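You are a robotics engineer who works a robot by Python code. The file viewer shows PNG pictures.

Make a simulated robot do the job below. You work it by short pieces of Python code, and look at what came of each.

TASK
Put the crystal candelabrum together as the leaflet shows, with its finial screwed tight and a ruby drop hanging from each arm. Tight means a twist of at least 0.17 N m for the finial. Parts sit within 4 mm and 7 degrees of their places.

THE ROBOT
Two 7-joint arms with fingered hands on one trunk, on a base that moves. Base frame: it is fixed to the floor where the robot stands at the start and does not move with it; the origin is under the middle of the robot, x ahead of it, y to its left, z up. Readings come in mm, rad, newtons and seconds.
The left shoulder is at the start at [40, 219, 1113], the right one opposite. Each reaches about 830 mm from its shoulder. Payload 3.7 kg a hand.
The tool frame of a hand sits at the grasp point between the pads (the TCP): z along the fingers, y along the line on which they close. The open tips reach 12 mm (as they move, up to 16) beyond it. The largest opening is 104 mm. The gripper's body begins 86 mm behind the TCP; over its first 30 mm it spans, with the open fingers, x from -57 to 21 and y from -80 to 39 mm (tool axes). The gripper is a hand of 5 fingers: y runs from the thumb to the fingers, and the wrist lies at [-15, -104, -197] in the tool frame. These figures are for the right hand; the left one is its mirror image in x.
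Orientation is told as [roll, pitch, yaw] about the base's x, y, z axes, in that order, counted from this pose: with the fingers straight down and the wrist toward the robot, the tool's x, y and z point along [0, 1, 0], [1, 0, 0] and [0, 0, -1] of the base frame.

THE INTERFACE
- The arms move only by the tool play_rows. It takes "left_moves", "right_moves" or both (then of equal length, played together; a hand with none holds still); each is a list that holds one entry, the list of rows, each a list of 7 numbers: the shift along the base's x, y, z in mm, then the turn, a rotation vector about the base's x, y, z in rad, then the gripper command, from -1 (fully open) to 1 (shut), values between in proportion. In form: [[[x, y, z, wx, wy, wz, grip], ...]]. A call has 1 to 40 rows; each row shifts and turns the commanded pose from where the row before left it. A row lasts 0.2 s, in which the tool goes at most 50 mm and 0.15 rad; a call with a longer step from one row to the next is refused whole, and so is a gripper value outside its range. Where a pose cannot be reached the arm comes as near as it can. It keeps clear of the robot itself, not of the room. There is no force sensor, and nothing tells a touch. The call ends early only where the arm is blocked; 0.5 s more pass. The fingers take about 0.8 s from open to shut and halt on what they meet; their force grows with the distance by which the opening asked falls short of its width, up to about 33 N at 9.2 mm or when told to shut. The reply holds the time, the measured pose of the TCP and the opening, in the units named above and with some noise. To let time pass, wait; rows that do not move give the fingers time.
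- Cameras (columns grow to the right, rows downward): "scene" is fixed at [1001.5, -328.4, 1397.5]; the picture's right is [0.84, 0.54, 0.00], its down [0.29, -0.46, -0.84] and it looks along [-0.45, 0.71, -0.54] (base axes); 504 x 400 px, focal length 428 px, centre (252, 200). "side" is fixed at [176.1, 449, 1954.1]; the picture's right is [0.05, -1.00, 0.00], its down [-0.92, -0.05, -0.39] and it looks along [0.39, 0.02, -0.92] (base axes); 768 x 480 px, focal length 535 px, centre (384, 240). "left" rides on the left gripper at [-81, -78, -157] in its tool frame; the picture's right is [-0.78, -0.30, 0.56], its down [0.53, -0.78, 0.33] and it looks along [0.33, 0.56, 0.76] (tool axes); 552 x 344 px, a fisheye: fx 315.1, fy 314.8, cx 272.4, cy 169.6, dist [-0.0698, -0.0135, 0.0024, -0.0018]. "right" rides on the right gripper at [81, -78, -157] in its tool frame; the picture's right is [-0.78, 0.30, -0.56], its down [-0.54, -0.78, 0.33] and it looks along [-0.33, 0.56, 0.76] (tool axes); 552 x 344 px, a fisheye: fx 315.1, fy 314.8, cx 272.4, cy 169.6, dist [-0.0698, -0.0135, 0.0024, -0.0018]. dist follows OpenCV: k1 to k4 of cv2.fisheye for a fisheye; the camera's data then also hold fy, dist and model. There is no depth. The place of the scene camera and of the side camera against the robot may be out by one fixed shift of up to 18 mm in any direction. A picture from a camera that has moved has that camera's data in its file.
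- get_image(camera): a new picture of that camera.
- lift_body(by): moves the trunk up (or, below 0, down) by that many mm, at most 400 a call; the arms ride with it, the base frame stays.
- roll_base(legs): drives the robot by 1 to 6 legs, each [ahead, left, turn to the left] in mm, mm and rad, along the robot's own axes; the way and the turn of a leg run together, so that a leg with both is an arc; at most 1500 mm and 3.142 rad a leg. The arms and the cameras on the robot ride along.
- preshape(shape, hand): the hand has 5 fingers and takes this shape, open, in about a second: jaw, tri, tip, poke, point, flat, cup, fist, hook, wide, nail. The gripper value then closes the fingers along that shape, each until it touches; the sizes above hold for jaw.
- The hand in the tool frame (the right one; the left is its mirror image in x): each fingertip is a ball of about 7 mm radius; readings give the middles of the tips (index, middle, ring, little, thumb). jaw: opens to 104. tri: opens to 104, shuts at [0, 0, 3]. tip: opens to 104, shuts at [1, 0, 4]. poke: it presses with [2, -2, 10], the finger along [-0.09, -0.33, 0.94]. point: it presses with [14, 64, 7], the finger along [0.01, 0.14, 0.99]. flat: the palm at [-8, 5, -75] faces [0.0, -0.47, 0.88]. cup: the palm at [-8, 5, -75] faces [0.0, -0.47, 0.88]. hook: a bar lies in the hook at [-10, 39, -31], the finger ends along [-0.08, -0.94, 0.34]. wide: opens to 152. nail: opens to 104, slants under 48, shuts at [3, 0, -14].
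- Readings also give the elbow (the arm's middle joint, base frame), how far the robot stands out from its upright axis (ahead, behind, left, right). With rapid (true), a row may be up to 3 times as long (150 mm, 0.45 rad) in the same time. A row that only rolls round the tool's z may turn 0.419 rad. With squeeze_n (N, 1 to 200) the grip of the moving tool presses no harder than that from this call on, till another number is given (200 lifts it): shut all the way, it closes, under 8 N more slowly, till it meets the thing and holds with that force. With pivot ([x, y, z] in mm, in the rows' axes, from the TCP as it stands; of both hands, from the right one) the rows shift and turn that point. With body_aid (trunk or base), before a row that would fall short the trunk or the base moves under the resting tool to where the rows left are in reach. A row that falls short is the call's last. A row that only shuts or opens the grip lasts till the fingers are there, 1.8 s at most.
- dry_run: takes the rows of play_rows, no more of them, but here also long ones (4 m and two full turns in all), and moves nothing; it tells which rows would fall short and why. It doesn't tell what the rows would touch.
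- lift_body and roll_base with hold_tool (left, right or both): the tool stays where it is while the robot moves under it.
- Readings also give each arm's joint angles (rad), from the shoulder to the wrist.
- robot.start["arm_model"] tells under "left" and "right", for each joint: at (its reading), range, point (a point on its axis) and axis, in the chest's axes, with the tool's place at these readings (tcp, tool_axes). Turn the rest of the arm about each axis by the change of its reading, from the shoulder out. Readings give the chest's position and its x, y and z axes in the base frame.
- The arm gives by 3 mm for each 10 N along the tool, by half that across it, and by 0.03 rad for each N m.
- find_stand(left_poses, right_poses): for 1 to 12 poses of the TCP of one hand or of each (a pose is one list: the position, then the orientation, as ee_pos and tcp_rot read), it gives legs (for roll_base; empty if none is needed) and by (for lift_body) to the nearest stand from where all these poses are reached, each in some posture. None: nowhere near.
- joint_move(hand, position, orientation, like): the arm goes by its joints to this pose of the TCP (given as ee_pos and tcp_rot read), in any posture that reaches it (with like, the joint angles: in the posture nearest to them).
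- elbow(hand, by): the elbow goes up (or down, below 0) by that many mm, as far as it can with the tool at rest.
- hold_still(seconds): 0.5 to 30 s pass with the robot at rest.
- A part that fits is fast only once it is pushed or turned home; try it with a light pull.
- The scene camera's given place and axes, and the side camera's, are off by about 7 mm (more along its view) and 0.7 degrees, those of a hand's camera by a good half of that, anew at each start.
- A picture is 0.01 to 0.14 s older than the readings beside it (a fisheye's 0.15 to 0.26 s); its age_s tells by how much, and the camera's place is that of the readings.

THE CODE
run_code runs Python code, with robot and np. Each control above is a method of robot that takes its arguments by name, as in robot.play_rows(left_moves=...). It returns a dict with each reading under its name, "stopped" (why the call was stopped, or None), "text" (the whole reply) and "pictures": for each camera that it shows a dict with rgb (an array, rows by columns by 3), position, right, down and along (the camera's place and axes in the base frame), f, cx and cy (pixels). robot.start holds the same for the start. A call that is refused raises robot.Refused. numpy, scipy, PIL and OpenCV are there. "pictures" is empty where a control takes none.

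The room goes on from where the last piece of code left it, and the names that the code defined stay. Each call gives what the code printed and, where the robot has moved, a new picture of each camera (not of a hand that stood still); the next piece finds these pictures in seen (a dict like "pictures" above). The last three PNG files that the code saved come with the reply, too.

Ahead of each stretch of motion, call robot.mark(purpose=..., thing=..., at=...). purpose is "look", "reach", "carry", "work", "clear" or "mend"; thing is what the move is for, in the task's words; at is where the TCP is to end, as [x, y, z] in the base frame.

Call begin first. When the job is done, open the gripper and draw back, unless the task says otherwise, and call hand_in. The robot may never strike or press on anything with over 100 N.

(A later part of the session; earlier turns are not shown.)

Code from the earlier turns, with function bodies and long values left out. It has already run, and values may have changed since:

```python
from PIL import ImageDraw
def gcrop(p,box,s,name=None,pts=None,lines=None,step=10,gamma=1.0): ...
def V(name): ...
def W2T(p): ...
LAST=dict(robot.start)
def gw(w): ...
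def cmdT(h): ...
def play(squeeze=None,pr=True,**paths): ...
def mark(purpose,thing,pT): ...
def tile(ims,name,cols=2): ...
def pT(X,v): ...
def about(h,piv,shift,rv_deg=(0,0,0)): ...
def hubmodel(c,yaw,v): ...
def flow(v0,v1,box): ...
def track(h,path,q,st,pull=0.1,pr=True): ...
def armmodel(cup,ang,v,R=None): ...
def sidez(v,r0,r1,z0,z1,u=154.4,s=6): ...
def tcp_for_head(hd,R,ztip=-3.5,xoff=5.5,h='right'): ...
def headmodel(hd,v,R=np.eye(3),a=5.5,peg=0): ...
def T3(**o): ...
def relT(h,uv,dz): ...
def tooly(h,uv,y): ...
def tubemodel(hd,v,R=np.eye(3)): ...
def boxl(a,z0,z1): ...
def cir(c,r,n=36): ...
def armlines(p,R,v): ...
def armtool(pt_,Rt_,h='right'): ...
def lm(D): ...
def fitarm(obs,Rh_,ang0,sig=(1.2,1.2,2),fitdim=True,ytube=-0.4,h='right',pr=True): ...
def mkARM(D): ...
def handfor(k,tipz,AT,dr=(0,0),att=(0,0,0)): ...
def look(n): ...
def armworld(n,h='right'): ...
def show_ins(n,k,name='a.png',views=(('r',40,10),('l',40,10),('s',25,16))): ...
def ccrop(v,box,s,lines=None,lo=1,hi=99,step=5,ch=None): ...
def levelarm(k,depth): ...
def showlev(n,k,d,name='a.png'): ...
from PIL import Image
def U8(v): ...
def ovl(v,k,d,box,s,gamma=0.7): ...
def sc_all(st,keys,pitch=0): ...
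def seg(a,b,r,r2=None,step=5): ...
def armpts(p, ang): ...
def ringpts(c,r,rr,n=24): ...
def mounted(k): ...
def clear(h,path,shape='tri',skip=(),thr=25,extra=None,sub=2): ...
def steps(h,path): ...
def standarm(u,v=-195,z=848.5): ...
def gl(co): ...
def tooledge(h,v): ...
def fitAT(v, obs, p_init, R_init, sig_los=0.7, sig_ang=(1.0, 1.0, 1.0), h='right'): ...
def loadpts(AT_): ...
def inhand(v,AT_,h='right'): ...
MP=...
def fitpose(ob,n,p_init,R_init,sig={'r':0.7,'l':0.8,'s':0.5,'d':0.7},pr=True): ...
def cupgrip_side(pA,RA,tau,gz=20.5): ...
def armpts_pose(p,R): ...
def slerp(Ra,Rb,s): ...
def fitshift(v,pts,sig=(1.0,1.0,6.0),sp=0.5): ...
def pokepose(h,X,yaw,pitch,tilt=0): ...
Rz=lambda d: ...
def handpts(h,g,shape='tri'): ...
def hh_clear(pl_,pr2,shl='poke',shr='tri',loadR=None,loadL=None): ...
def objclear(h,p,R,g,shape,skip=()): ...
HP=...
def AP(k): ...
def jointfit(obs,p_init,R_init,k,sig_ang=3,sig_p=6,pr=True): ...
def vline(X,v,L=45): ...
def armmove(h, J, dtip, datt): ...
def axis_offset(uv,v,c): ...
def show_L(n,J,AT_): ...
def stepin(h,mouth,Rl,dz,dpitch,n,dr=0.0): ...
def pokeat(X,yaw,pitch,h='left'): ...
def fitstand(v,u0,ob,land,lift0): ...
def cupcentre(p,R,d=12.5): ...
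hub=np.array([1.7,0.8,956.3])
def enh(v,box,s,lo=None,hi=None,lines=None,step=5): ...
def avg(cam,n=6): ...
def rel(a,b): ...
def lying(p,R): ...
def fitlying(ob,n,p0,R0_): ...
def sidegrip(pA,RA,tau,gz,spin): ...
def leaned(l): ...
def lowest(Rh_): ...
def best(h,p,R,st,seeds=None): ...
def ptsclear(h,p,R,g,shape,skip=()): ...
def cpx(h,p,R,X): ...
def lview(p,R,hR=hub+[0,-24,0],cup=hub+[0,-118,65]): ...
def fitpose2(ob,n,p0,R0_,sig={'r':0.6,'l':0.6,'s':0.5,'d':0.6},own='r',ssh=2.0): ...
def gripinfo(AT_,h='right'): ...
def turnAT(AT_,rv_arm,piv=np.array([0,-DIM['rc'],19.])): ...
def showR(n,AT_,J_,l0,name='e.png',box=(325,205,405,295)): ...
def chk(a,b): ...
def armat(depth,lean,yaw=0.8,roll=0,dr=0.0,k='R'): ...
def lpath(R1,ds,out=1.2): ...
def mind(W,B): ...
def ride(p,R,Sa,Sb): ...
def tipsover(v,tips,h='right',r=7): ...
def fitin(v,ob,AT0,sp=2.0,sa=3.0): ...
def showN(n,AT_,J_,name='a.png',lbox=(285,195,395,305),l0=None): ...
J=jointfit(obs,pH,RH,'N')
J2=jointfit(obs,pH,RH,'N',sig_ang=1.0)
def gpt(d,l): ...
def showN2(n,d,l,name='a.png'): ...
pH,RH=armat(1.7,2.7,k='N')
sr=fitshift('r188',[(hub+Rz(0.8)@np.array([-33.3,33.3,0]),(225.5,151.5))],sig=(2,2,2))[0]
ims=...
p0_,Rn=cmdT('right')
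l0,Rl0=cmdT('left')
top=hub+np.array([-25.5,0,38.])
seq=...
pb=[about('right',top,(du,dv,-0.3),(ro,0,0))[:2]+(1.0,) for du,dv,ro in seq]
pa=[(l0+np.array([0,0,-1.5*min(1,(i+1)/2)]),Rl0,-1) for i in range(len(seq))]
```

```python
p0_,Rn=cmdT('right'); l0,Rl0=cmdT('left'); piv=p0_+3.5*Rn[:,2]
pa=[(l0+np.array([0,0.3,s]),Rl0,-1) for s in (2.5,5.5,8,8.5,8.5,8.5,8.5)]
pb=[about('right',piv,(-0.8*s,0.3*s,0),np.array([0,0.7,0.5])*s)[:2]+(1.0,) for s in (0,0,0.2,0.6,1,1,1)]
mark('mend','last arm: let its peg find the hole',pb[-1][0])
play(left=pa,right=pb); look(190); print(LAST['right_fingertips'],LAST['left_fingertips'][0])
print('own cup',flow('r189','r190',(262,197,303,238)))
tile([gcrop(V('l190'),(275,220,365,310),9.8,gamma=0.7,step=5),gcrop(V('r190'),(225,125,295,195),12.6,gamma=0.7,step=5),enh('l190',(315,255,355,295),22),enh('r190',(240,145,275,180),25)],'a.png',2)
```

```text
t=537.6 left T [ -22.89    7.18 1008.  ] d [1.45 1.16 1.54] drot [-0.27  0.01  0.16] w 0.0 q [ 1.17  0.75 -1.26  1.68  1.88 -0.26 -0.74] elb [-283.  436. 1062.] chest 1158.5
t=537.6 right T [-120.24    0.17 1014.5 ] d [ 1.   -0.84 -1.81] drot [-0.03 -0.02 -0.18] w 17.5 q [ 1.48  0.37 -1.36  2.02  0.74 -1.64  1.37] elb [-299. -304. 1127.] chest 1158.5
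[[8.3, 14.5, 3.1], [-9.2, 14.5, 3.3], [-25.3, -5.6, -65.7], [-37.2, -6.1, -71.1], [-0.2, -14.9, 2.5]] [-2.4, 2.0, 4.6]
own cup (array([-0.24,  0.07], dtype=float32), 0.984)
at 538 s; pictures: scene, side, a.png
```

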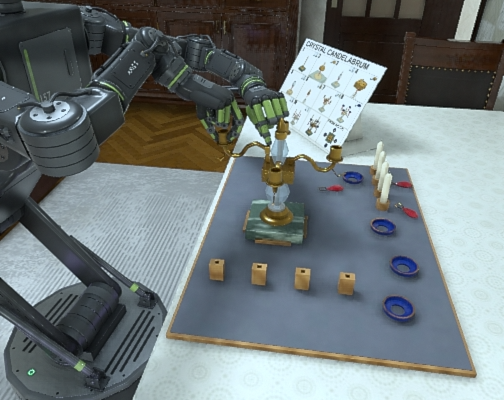

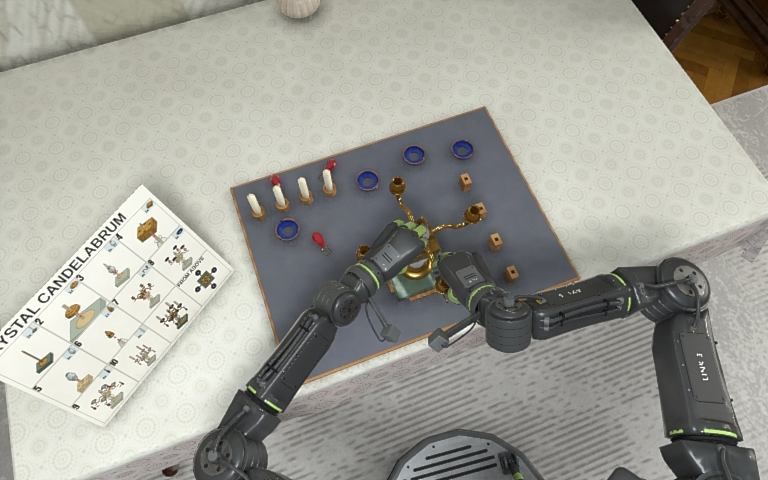

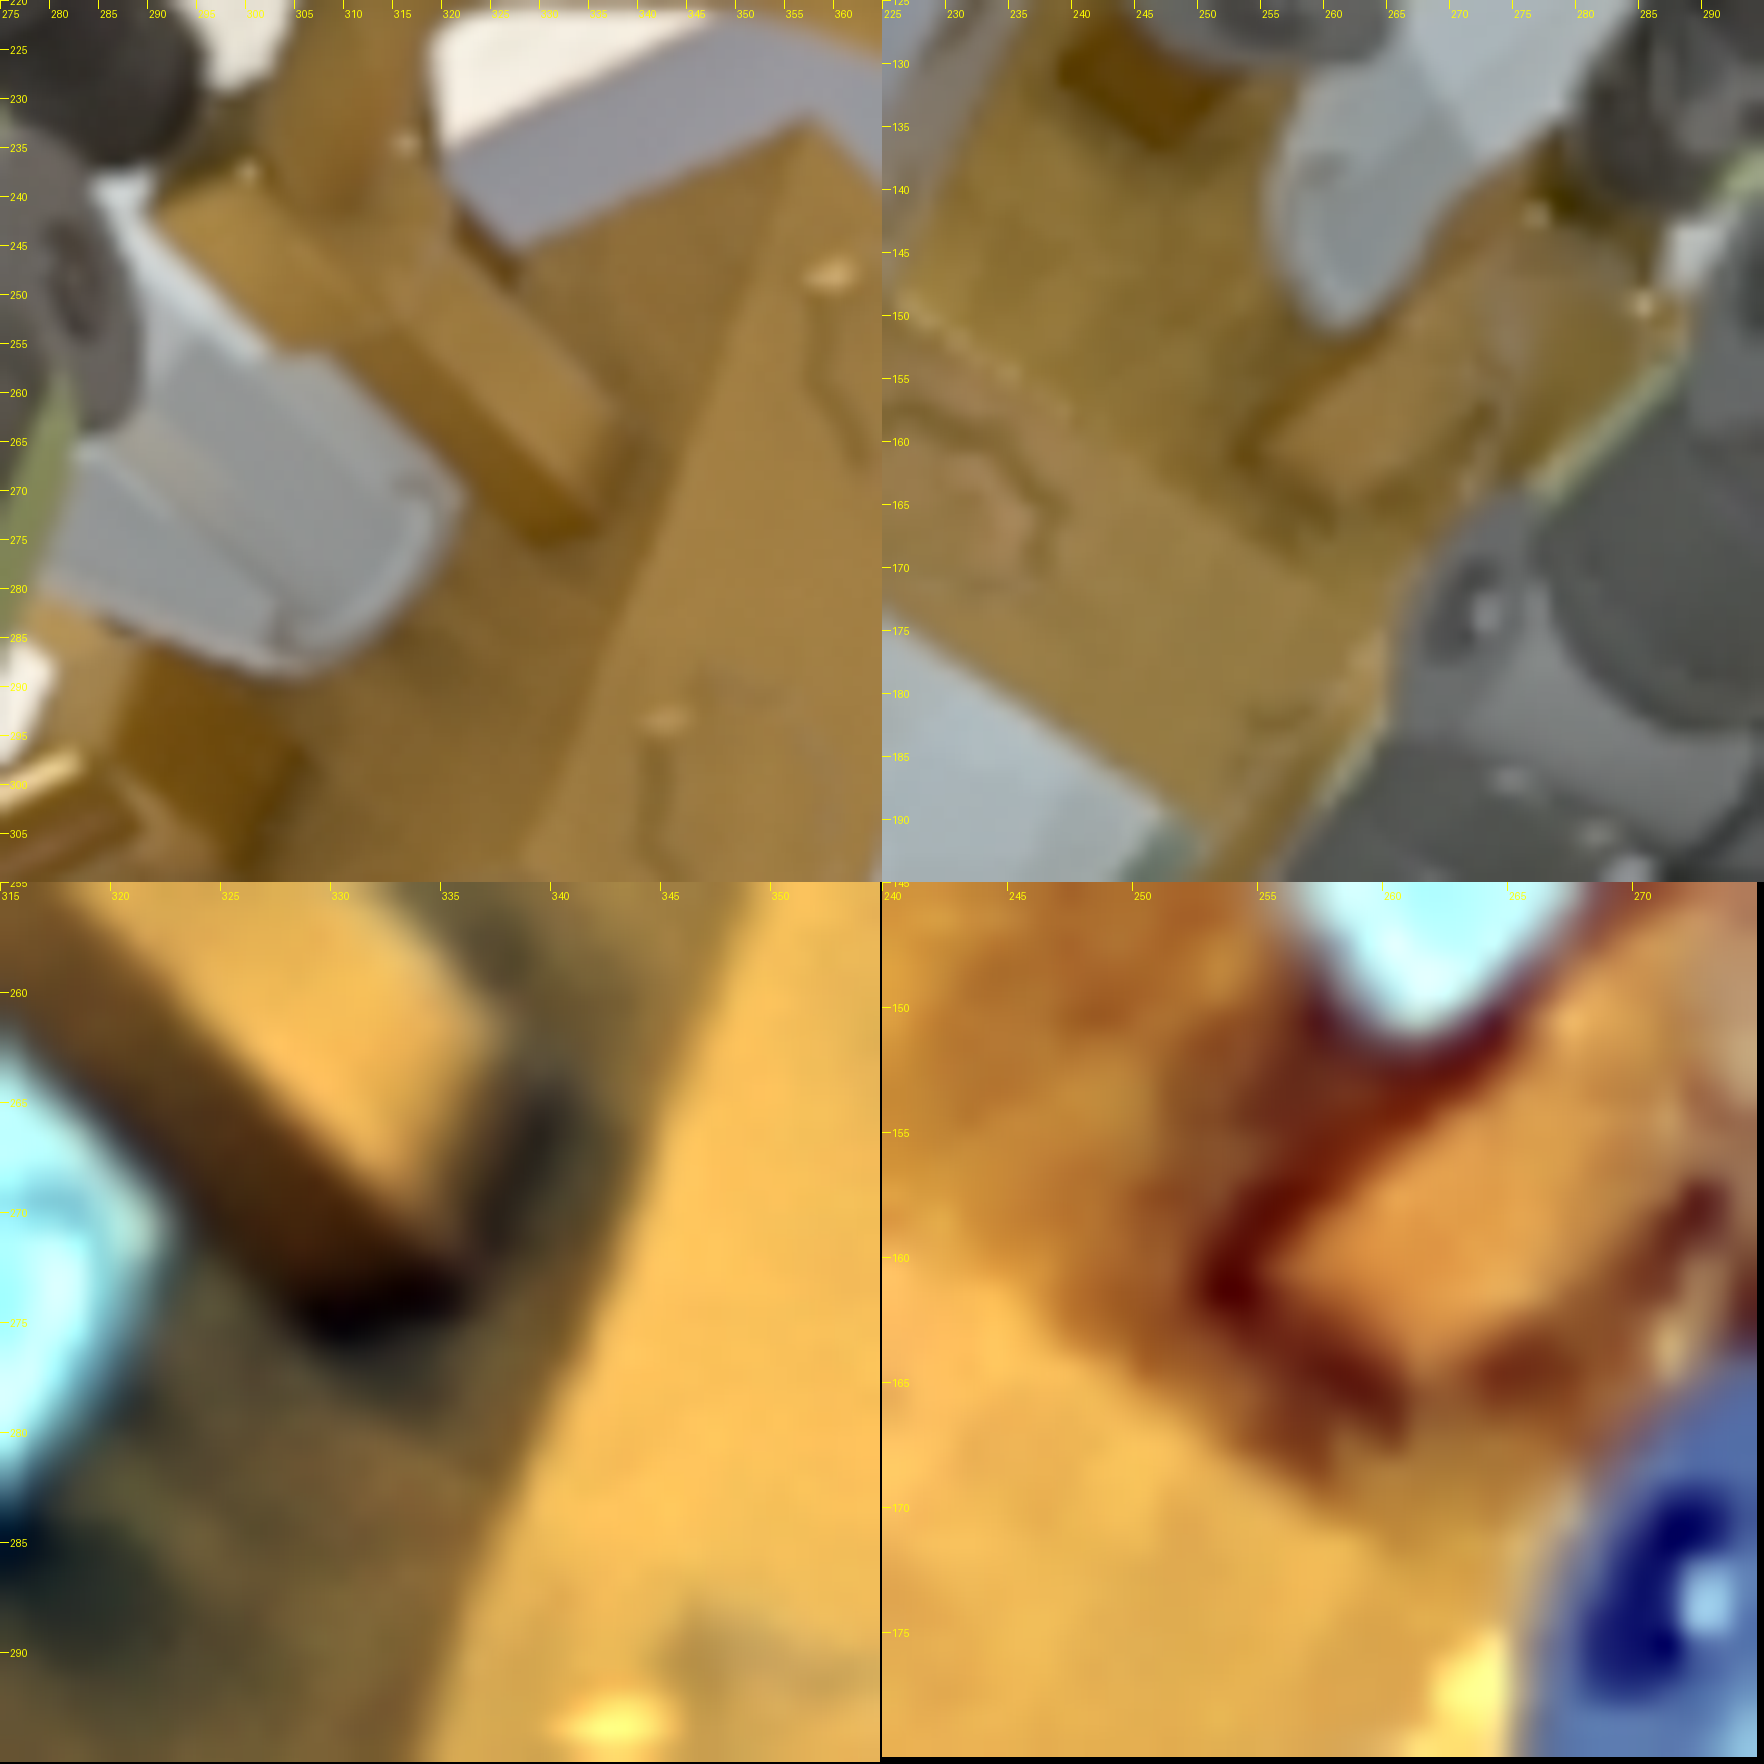

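```python
p0_,Rn=cmdT('right'); l0,Rl0=cmdT('left')
pa=[(l0+np.array([-0.12*s,0.1*s,-s]),Rl0,-1) for s in (1.5,3.5,5.5,7.2,8,8)]
mark('work','last arm: press it home',pa[-1][0])
play(left=pa); look(191); print(LAST['right_fingertips'],LAST['left_fingertips'][0])
print('own cup',flow('r190','r191',(262,197,303,238)))
tile([gcrop(V('l191'),(275,220,365,310),9.8,gamma=0.7,step=5),gcrop(V('r191'),(225,125,295,195),12.6,gamma=0.7,step=5),gcrop(V('s191'),(250,135,290,175),22,gamma=0.7,step=5),gcrop(V('s190'),(250,135,290,175),22,gamma=0.7,step=5)],'a.png',2)
```

```text
t=539.3 left T [ -25.36    7.54 1001.5 ] d [-0.06  0.73  3.04] drot [-0.46 -0.18  0.11] w 0.0 q [ 1.15  0.75 -1.25  1.68  1.89 -0.26 -0.77] elb [-286.  436. 1056.] chest 1158.2
[[9.1, 17.1, 2.9], [-8.0, 14.8, 2.9], [-25.3, -5.6, -65.7], [-37.2, -6.1, -71.1], [0.4, -15.9, 2.4]] [-2.4, 2.0, 4.6]
own cup (array([-0.83, -0.28], dtype=float32), 0.962)
at 539 s; pictures: scene, left, side, a.png
```

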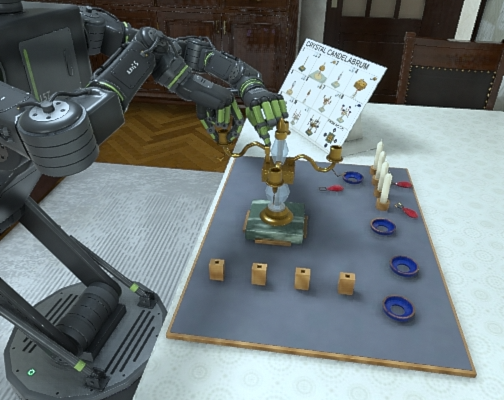

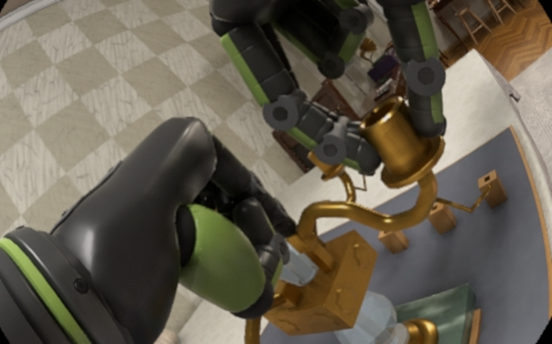

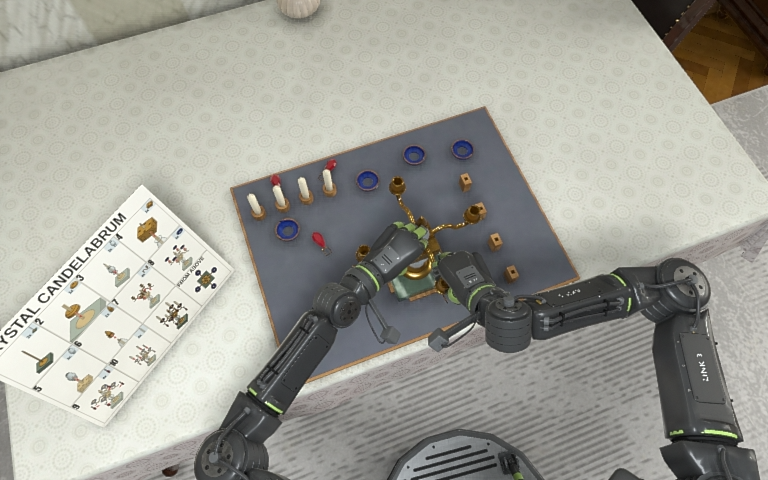

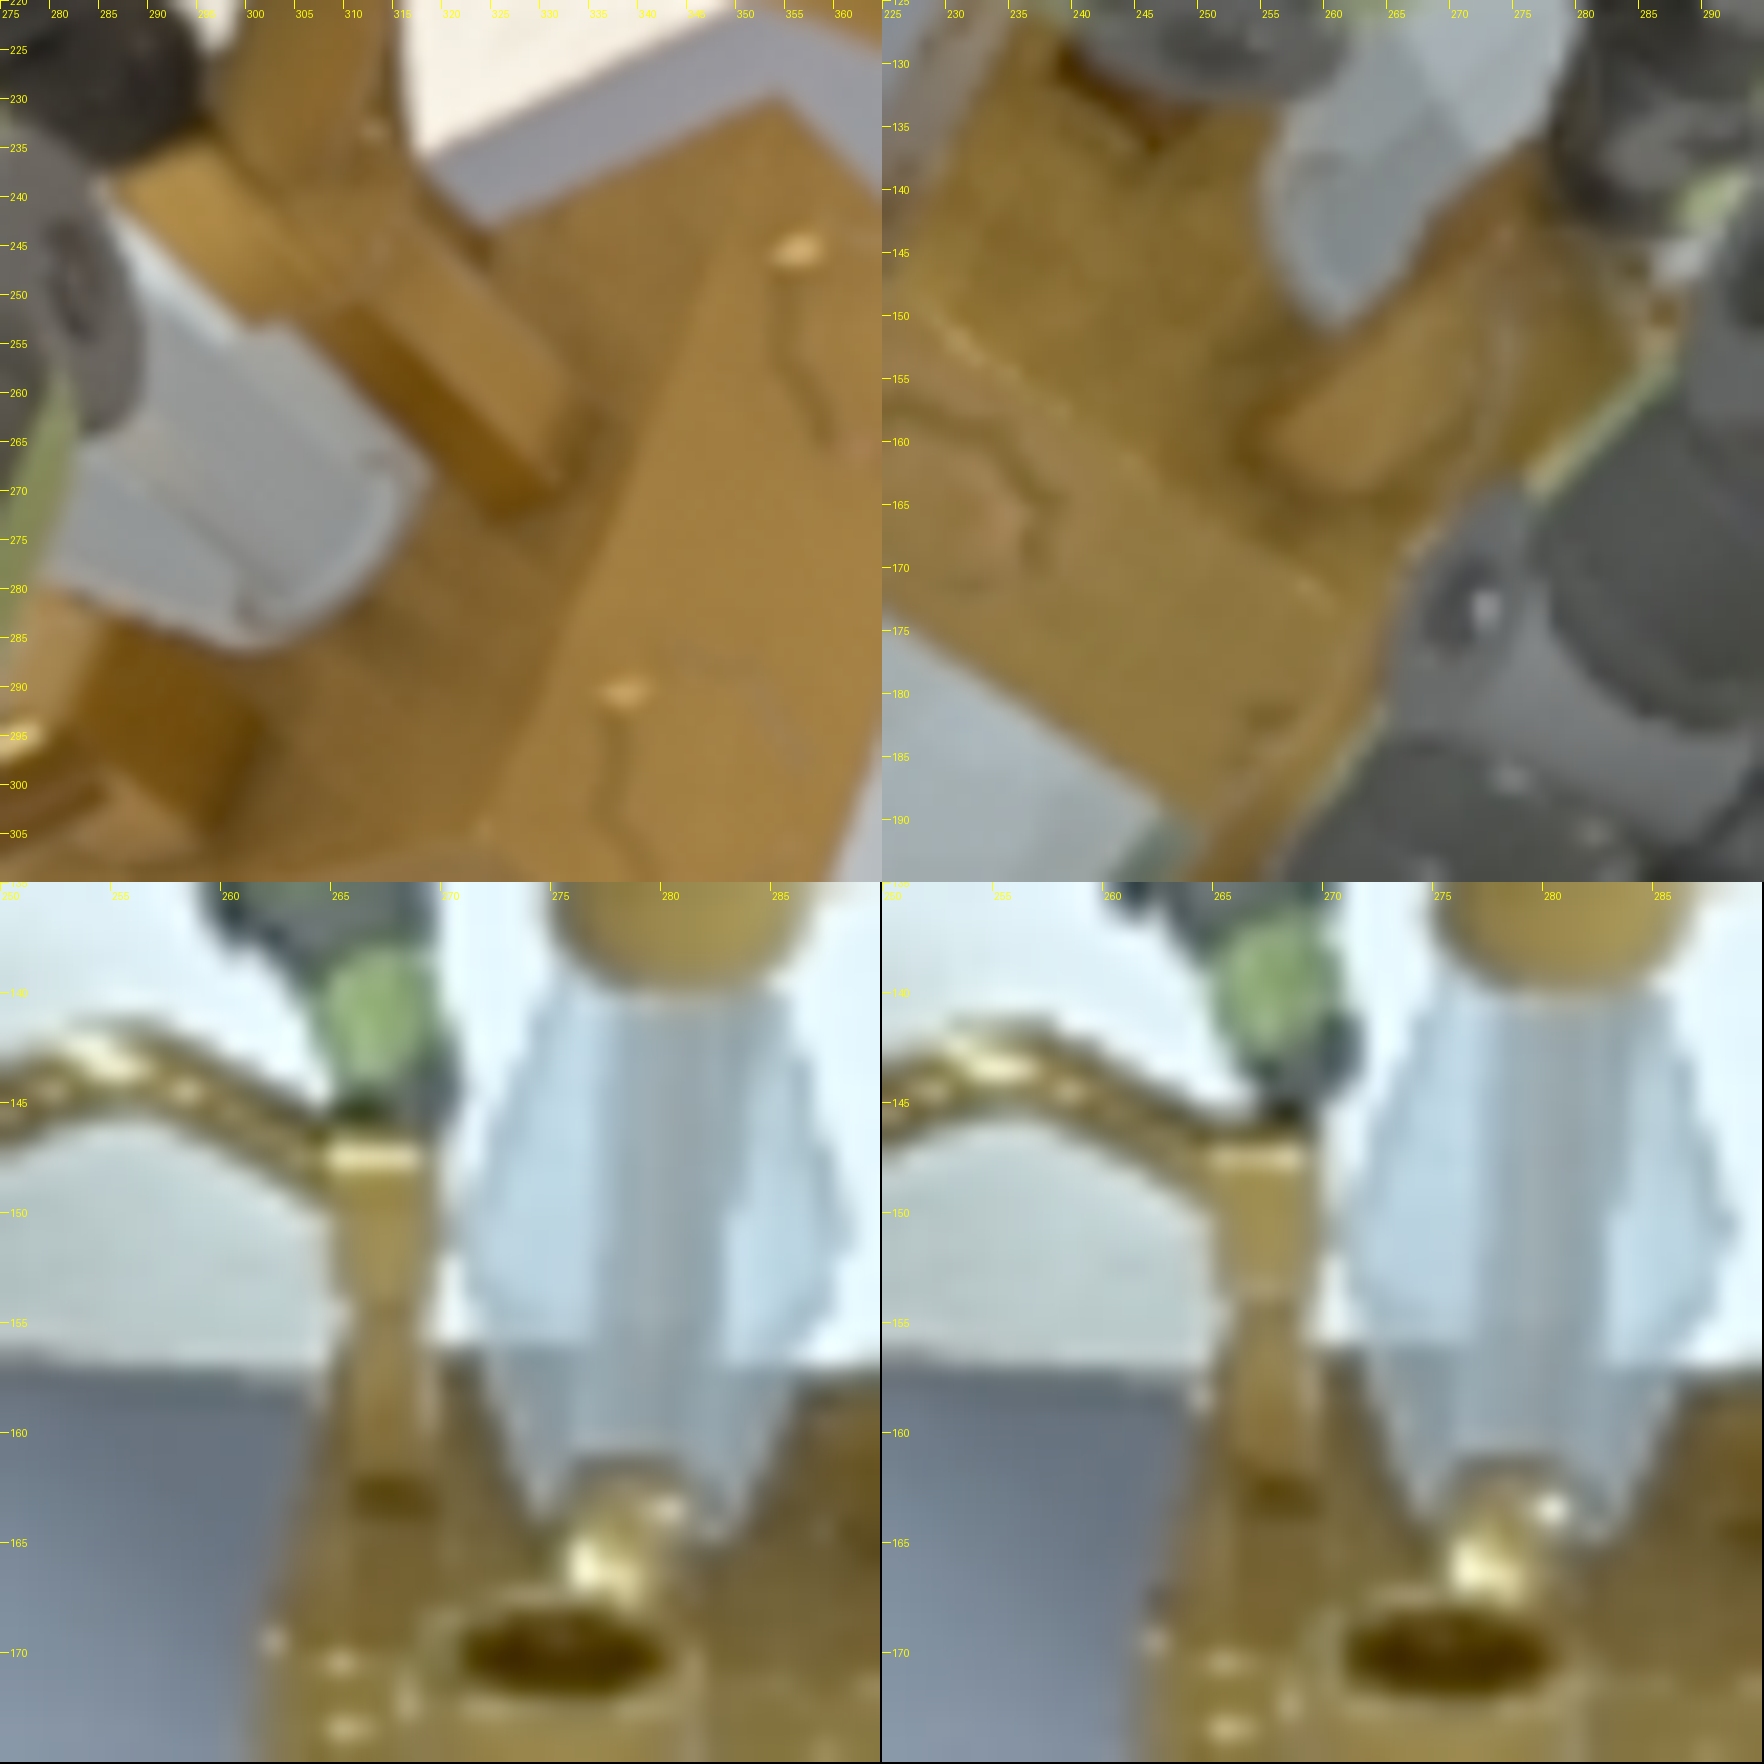

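```python
import cv2
def rect(v,o,e1,e2,n1,n2,s=10,sh=np.zeros(3)):
    a,b=np.meshgrid(np.arange(n1[0],n1[1],1/s),np.arange(n2[0],n2[1],1/s))
    P=np.array(o)[None]+a.reshape(-1,1)*np.array(e1)[None]+b.reshape(-1,1)*np.array(e2)[None]+sh
    k=4; aa,bb=np.meshgrid(np.linspace(n1[0],n1[1],25),np.linspace(n2[0],n2[1],25))
    Pc=np.array(o)[None]+aa.reshape(-1,1)*np.array(e1)[None]+bb.reshape(-1,1)*np.array(e2)[None]+sh
    uv=np.array(pT(Pc,v)).reshape(25,25,2)
    from scipy.interpolate import RectBivariateSpline as RB
    f=[RB(np.linspace(n2[0],n2[1],25),np.linspace(n1[0],n1[1],25),uv[:,:,i])(b[:,0],a[0]).astype(np.float32)-0.5 for i in range(2)]
    return cv2.remap(np.asarray(V(v)['rgb'],np.float32),f[0],f[1],cv2.INTER_CUBIC)
Rh8=Rz(0.8); eu,ev,ez=Rh8[:,0],Rh8[:,1],np.array([0,0,1.])
def ecc(a,b):
    g=lambda x:cv2.GaussianBlur(x.mean(2),(0,0),2)-cv2.GaussianBlur(x.mean(2),(0,0),25)
    w=np.eye(2,3,dtype=np.float32); cc,w=cv2.findTransformECC(g(a),g(b),w,cv2.MOTION_TRANSLATION,(3,200,1e-5),None,1); return w[:,2]/10,cc
face=lambda v,sh=np.zeros(3):rect(v,hub-33.3*eu,-ev,-ez,(-38,2),(-3,33),sh=sh)
ref='r183'; sh0=J['sh']['r183']; SH={ref:sh0}
for v in ('r184','r188','r190','r191'):
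    sh=sh0.copy()
    for it in range(2):
        d,cc=ecc(face(ref,sh0),face(v,sh)); sh=sh-d[0]*ev-d[1]*ez
    SH[v]=sh; print(v,np.round(sh,2),round(cc,3))
ims=[]
for v in ('r183','r184','r188','r190','r191'):
    a=rect(v,hub-24*eu,-ev,-eu,(-14,14),(-14,14),s=20,sh=SH[v]); lo,hi=np.percentile(a,1,axis=(0,1)),np.percentile(a,85,axis=(0,1))
    im=Image.fromarray((np.clip((a-lo)/(hi-lo+20),0,1)*255).astype(np.uint8)); d=ImageDraw.Draw(im); d.rectangle([280-77,280-77,280+77,280+77],outline=(0,255,0)); ims.append(im)
tile(ims,'a.png',3)
```

```text
r184 [ 0.89 -1.11  0.22] 0.875
r188 [ 0.89 -1.21  0.71] 0.859
r190 [ 0.88 -0.42  0.62] 0.873
r191 [ 0.9  -1.75 -0.91] 0.885
at 539 s; pictures: a.png
```

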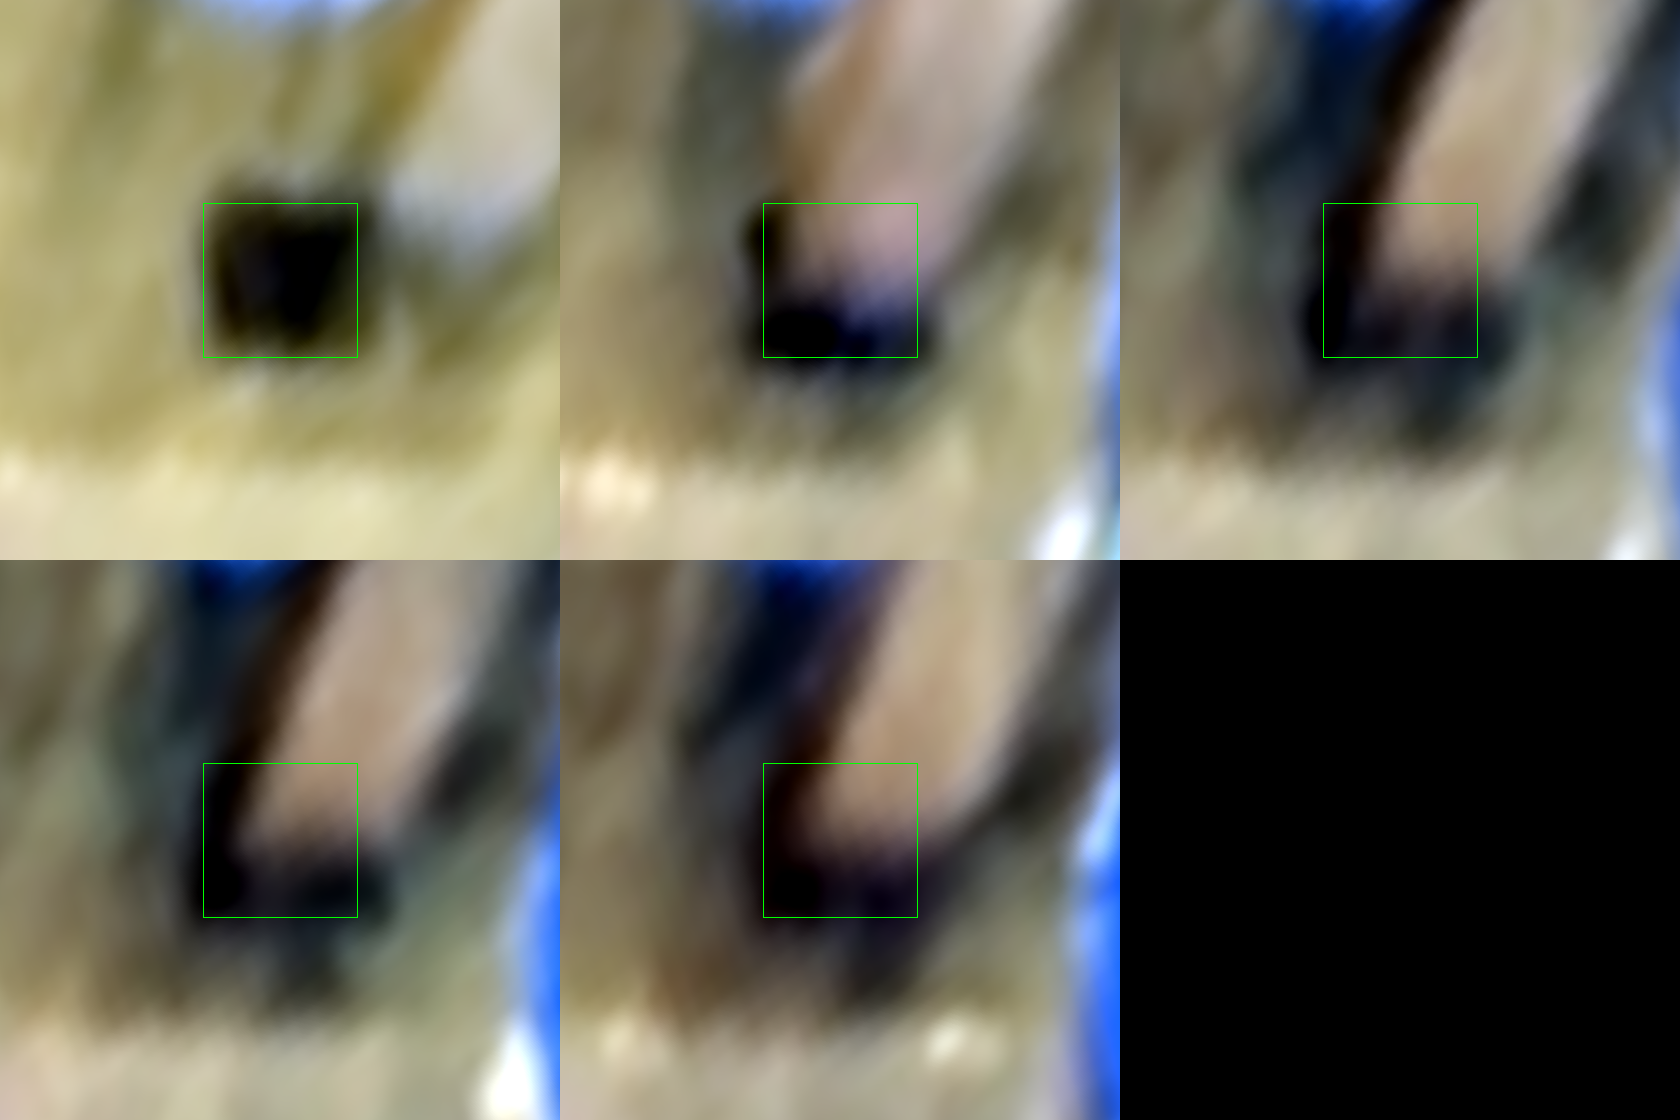

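```python
faceL=lambda v,sh=np.zeros(3):rect(v,hub-33.3*eu,-ev,-ez,(-36,38),(-4,33),sh=sh)
ref='l186'; SL={ref:np.zeros(3)}
hN=hub-24*eu; c=W2T(V(ref)['position']); dv=(hN-c); dv[2]=0; dv/=np.linalg.norm(dv); ac=np.cross(dv,ez); print('across',ac.round(2))
pegim=lambda v,sh,z=(-32,6):rect(v,hN,ac,-ez,(-9,9),z,sh=sh)
def prof(a): return a.mean(2)
ims=[]
for v in ('l185','l186','l187','l188','l189','l190','l191'):
    sh=np.zeros(3)
    if v!=ref:
        for it in range(3):
            d,cc=ecc(faceL(ref),faceL(v,sh)); sh=sh-d[0]*ev-d[1]*ez
    SL[v]=sh; a=pegim(v,sh); g=prof(a); out=[]
    for z0,z1 in ((-21,-16),(-15,-10),(-8,-3)):
        p=g[int((z0+32)*10):int((z1+32)*10)].mean(0); dp=np.gradient(p); i=np.argmax(dp[60:125])+60; w_=np.clip(dp[i-8:i+9],0,None); out.append(round(float((np.arange(i-8,i+9)@w_/w_.sum())/10-9),2))
    print(v,np.round(sh,2),'near edge across',out)
    ims.append(Image.fromarray(np.clip((a-20)*1.5,0,255).astype(np.uint8)).resize((270,570)))
tile(ims,'a.png',7)
for v in ('s170','s181','s183','s184','s185','s187','s188','s190','s191'):
    a=np.asarray(V(v)['rgb'],float); print(v,np.round(a[155,263:272,2]),np.round(a[162:164,263:273].mean(2).mean(0)))
```

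```text
across [-0.63 -0.77  0.  ]
Traceback (most recent call last):
  File "code355", line 11, in <module>
    d,cc=ecc(faceL(ref),faceL(v,sh)); sh=sh-d[0]*ev-d[1]*ez
         ~~~^^^^^^^^^^^^^^^^^^^^^^^^
  File "code354", line 14, in ecc
    w=np.eye(2,3,dtype=np.float32); cc,w=cv2.findTransformECC(g(a),g(b),w,cv2.MOTION_TRANSLATION,(3,200,1e-5),None,1); return w[:,2]/10,cc
                                         ~~~~~~~~~~~~~~~~~~~~^^^^^^^^^^^^^^^^^^^^^^^^^^^^^^^^^^^^^^^^^^^^^^^^^^^^^^^^
cv2.error: OpenCV(4.12.0) /io/opencv/modules/video/src/ecc.cpp:589: error: (-7:Iterations do not converge) The algorithm stopped before its convergence. The correlation is going to be minimized. Images may be uncorrelated or non-overlapped in function 'findTransformECC'
at 539 s; pictures: none, as the robot has not moved
```

```python
def tm(v,ref,box,m=9):
    A_=cv2.resize(np.asarray(V(ref)['rgb'],np.float32),None,fx=6,fy=6,interpolation=cv2.INTER_CUBIC); B_=cv2.resize(np.asarray(V(v)['rgb'],np.float32),None,fx=6,fy=6,interpolation=cv2.INTER_CUBIC)
    t=A_[box[1]*6:box[3]*6,box[0]*6:box[2]*6]; s=B_[(box[1]-m)*6:(box[3]+m)*6,(box[0]-m)*6:(box[2]+m)*6]
    r=cv2.matchTemplate(s,t,cv2.TM_CCOEFF_NORMED); _,mx,_,l=cv2.minMaxLoc(r); return np.array(l)/6-m,round(mx,2)
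for v in ('l185','l187','l188','l189','l190','l191'):
    h1=tm(v,'l186',(340,225,366,262))[0]; h2=tm(v,'l186',(292,276,320,294))[0]; h3=tm(v,'l186',(330,285,346,310))[0]; hm=(h1+h2+h3)/3
    pg=tm(v,'l186',(317,257,337,281)); hd=tm(v,'l186',(289,241,312,259))
    print(v,'hub',h1.round(1),h2.round(1),h3.round(1),'peg end rel',(pg[0]-hm).round(2),pg[1],'head rel',(hd[0]-hm).round(2))
X0=hN; print([np.round(np.array(pT(X0+d,'l186'))-np.array(pT(X0,'l186')),2) for d in np.eye(3)])
for v in ('s170','s181','s183','s184','s185','s187','s188','s190','s191'):
    a=np.asarray(V(v)['rgb'],float); print(v,np.round(a[155,263:272,2]),np.round(a[162:164,263:273].mean(2).mean(0)))
```

```text
l185 hub [4.8 5.5] [5.7 5. ] [5.8 5.3] peg end rel [0.22 0.56] 0.98 head rel [-0.78 -0.61]
l187 hub [0.2 0. ] [-0.5 -0.2] [-0.7 -0.2] peg end rel [-0.17 -0.22] 0.99 head rel [0.33 0.44]
l188 hub [ 1.3 -1. ] [ 0.2 -0.7] [ 0.8 -0.8] peg end rel [-0.11 -0.  ] 0.99 head rel [-0.78 -0.  ]
l189 hub [2.2 1.5] [1.2 1.7] [1.8 1.8] peg end rel [-0.22 -0.  ] 0.99 head rel [-1.06  0.17]
l190 hub [ 4.2 -0.8] [ 3.8 -0.5] [ 4.7 -0.8] peg end rel [-0.06  0.39] 0.98 head rel [-0.06  0.89]
l191 hub [ 1.3 -2.7] [ 0.3 -3.2] [ 0.7 -3.5] peg end rel [-0.28 -0.22] 0.99 head rel [-0.94 -0.06]
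[array([-1.02,  0.34]), array([-0.48,  1.11]), array([-0.95, -0.85])]
s170 [199. 200. 151. 152. 174. 181. 204. 206. 184.] [82. 83. 81. 50. 47. 31. 36. 78. 78. 70.]
s181 [202. 204. 154. 151. 173. 183. 204. 206. 185.] [85. 83. 81. 50. 45. 33. 37. 77. 78. 70.]
s183 [192. 181. 103.  52.  44.  57. 120. 194. 176.] [94. 51. 42. 36. 40. 36. 26. 39. 39. 35.]
s184 [189. 173.  98.  54.  51.  73. 152. 182. 172.] [94. 50. 43. 33. 32. 29. 22. 40. 39. 36.]
s185 [182. 178. 100.  58.  52.  66. 142. 216. 192.] [69. 65. 61. 56. 42. 42. 54. 58. 58. 54.]
s187 [202. 202. 130.  61.  45.  60. 139. 221. 200.] [72. 65. 60. 51. 38. 40. 51. 61. 58. 53.]
s188 [190. 192. 125.  60.  46.  56. 126. 222. 214.] [72. 64. 58. 49. 39. 39. 52. 60. 59. 53.]
s190 [183. 183. 120.  59.  52.  63. 140. 212. 193.] [76. 66. 64. 49. 38. 39. 47. 61. 60. 55.]
s191 [190. 191. 126.  65.  51.  65. 144. 223. 200.] [75. 66. 61. 42. 37. 38. 46. 60. 59. 54.]
at 539 s; pictures: none, as the robot has not moved
```

```python
p0_,Rn=cmdT('right'); l0,Rl0=cmdT('left'); print(p0_)
pa=[(l0+np.array([0.5,-0.3,s]),Rl0,-1) for s in (2.5,5.5,7.5,8,8,8,8)]
pb=[(p0_+np.array([3.2*s,0,-0.6*s]),Rn,1.0) for s in (0,0,0.2,0.55,0.85,1,1)]
mark('mend','last arm: let its peg find the hole',pb[-1][0])
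play(left=pa,right=pb); look(192); print(LAST['right_fingertips'],LAST['left_fingertips'][0])
def track(v,ref='l186'):
    h1=tm(v,ref,(340,225,366,262))[0]; h2=tm(v,ref,(292,276,320,294))[0]; h3=tm(v,ref,(330,285,346,310))[0]; hm=(h1+h2+h3)/3
    pg=tm(v,ref,(317,257,337,281),12); hd=tm(v,ref,(289,241,312,259),12)
    print(v,'hub',hm.round(1),'peg end rel',(pg[0]-hm).round(2),pg[1],'head rel',(hd[0]-hm).round(2),hd[1])
    a=np.asarray(V('s'+v[1:])['rgb'],float); print(np.round(a[155,263:272,2]),np.round(a[143:152,267].mean(1)))
track('l192'); print('own cup',flow('r191','r192',(262,197,303,238)),'column',flow('s184','s192',(325,140,348,165)))
tile([gcrop(V('l192'),(275,220,365,310),9.8,gamma=0.7,step=5),gcrop(V('r192'),(225,125,295,195),12.6,gamma=0.7,step=5)],'a.png',2)
```

```text
[-121.25    1.01 1016.31]
t=541.2 left T [ -23.53    6.26 1007.  ] d [ 1.27 -0.25  0.54] drot [-0.31 -0.05  0.09] w 0.0 q [ 1.17  0.75 -1.26  1.68  1.87 -0.26 -0.74] elb [-285.  432. 1061.] chest 1157.8
t=541.2 right T [-119.51    2.25 1014.7 ] d [-1.46  1.24 -1.01] drot [-0.1   0.15 -0.08] w 17.7 q [ 1.48  0.37 -1.36  2.    0.74 -1.63  1.36] elb [-297. -304. 1130.] chest 1157.8
[[7.8, 14.5, 2.8], [-8.5, 13.3, 1.8], [-25.3, -5.6, -65.7], [-37.2, -6.1, -71.1], [0.4, -16.0, 2.3]] [-3.5, -1.7, 3.3]
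l192 hub [3.6 1.6] peg end rel [-0.06  0.06] 0.98 head rel [0.28 1.22] 0.97
[189. 190. 125.  59.  44.  49.  94. 209. 218.] [ 79.  75.  28.  52. 142.  91.  89.  92.  92.]
own cup (array([-0.55,  0.63], dtype=float32), 0.97) column (array([0.01, 0.22], dtype=float32), 0.976)
at 541 s; pictures: scene, left, side, a.png
```

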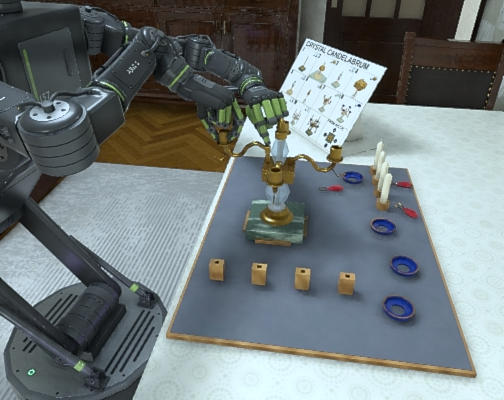

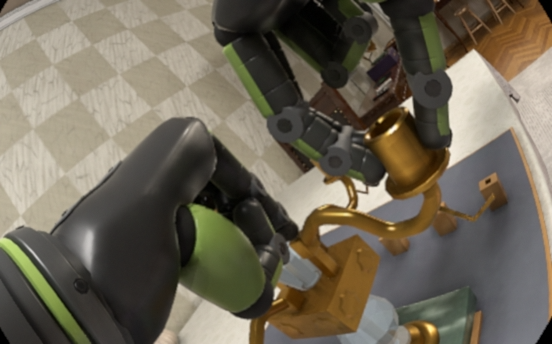

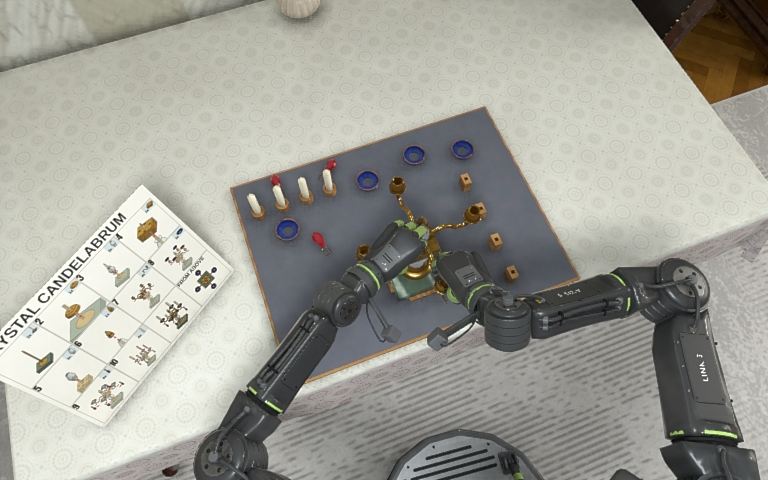

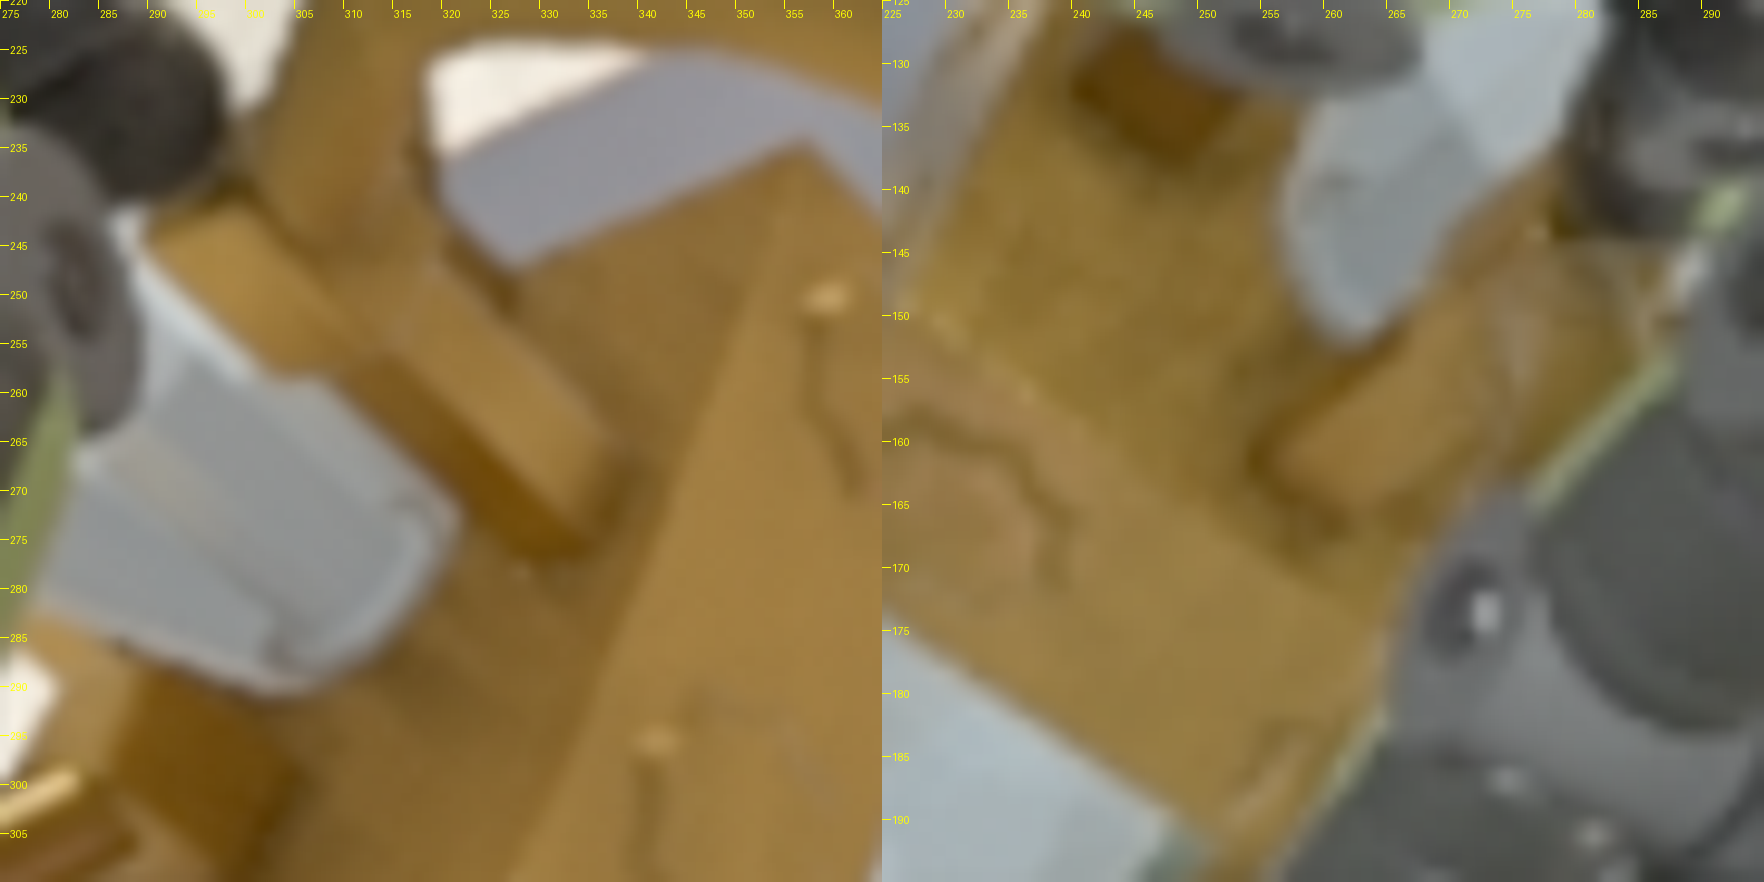

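```python
p0_,Rn=cmdT('right')
pb=[(p0_+np.array([-5.6*s,-0.6*s,-0.9*s]),Rn,1.0) for s in (0.2,0.45,0.65,0.82,0.94,1,1)]
mark('mend','last arm: let its peg find the hole',pb[-1][0])
play(right=pb); look(193); print(LAST['right_fingertips'])
track('l193'); print('own cup',flow('r192','r193',(262,197,303,238)),'column',flow('s184','s193',(325,140,348,165)))
tile([gcrop(V('l193'),(275,220,365,310),9.8,gamma=0.7,step=5),gcrop(V('r193'),(225,125,295,195),12.6,gamma=0.7,step=5)],'a.png',2)
```

```text
t=542.7 right T [-121.51    0.53 1014.3 ] d [ 2.14  0.12 -0.51] drot [ 0.03 -0.25 -0.23] w 17.3 q [ 1.48  0.37 -1.36  2.02  0.73 -1.64  1.37] elb [-296. -305. 1123.] chest 1157.5
[[7.6, 16.4, 2.9], [-9.2, 15.1, 2.6], [-25.3, -5.6, -65.7], [-37.2, -6.1, -71.1], [0.1, -15.7, 3.1]]
l193 hub [ 4.4 -0.1] peg end rel [0.06 0.11] 0.99 head rel [-0.11  0.28] 0.97
[184. 175.  98.  58.  52.  62. 140. 218. 195.] [ 62.  41.  27.  71. 133.  93.  92.  95.  95.]
own cup (array([ 1.11, -0.5 ], dtype=float32), 0.959) column (array([-0.08,  0.18], dtype=float32), 0.982)
at 543 s; pictures: scene, side, a.png
```

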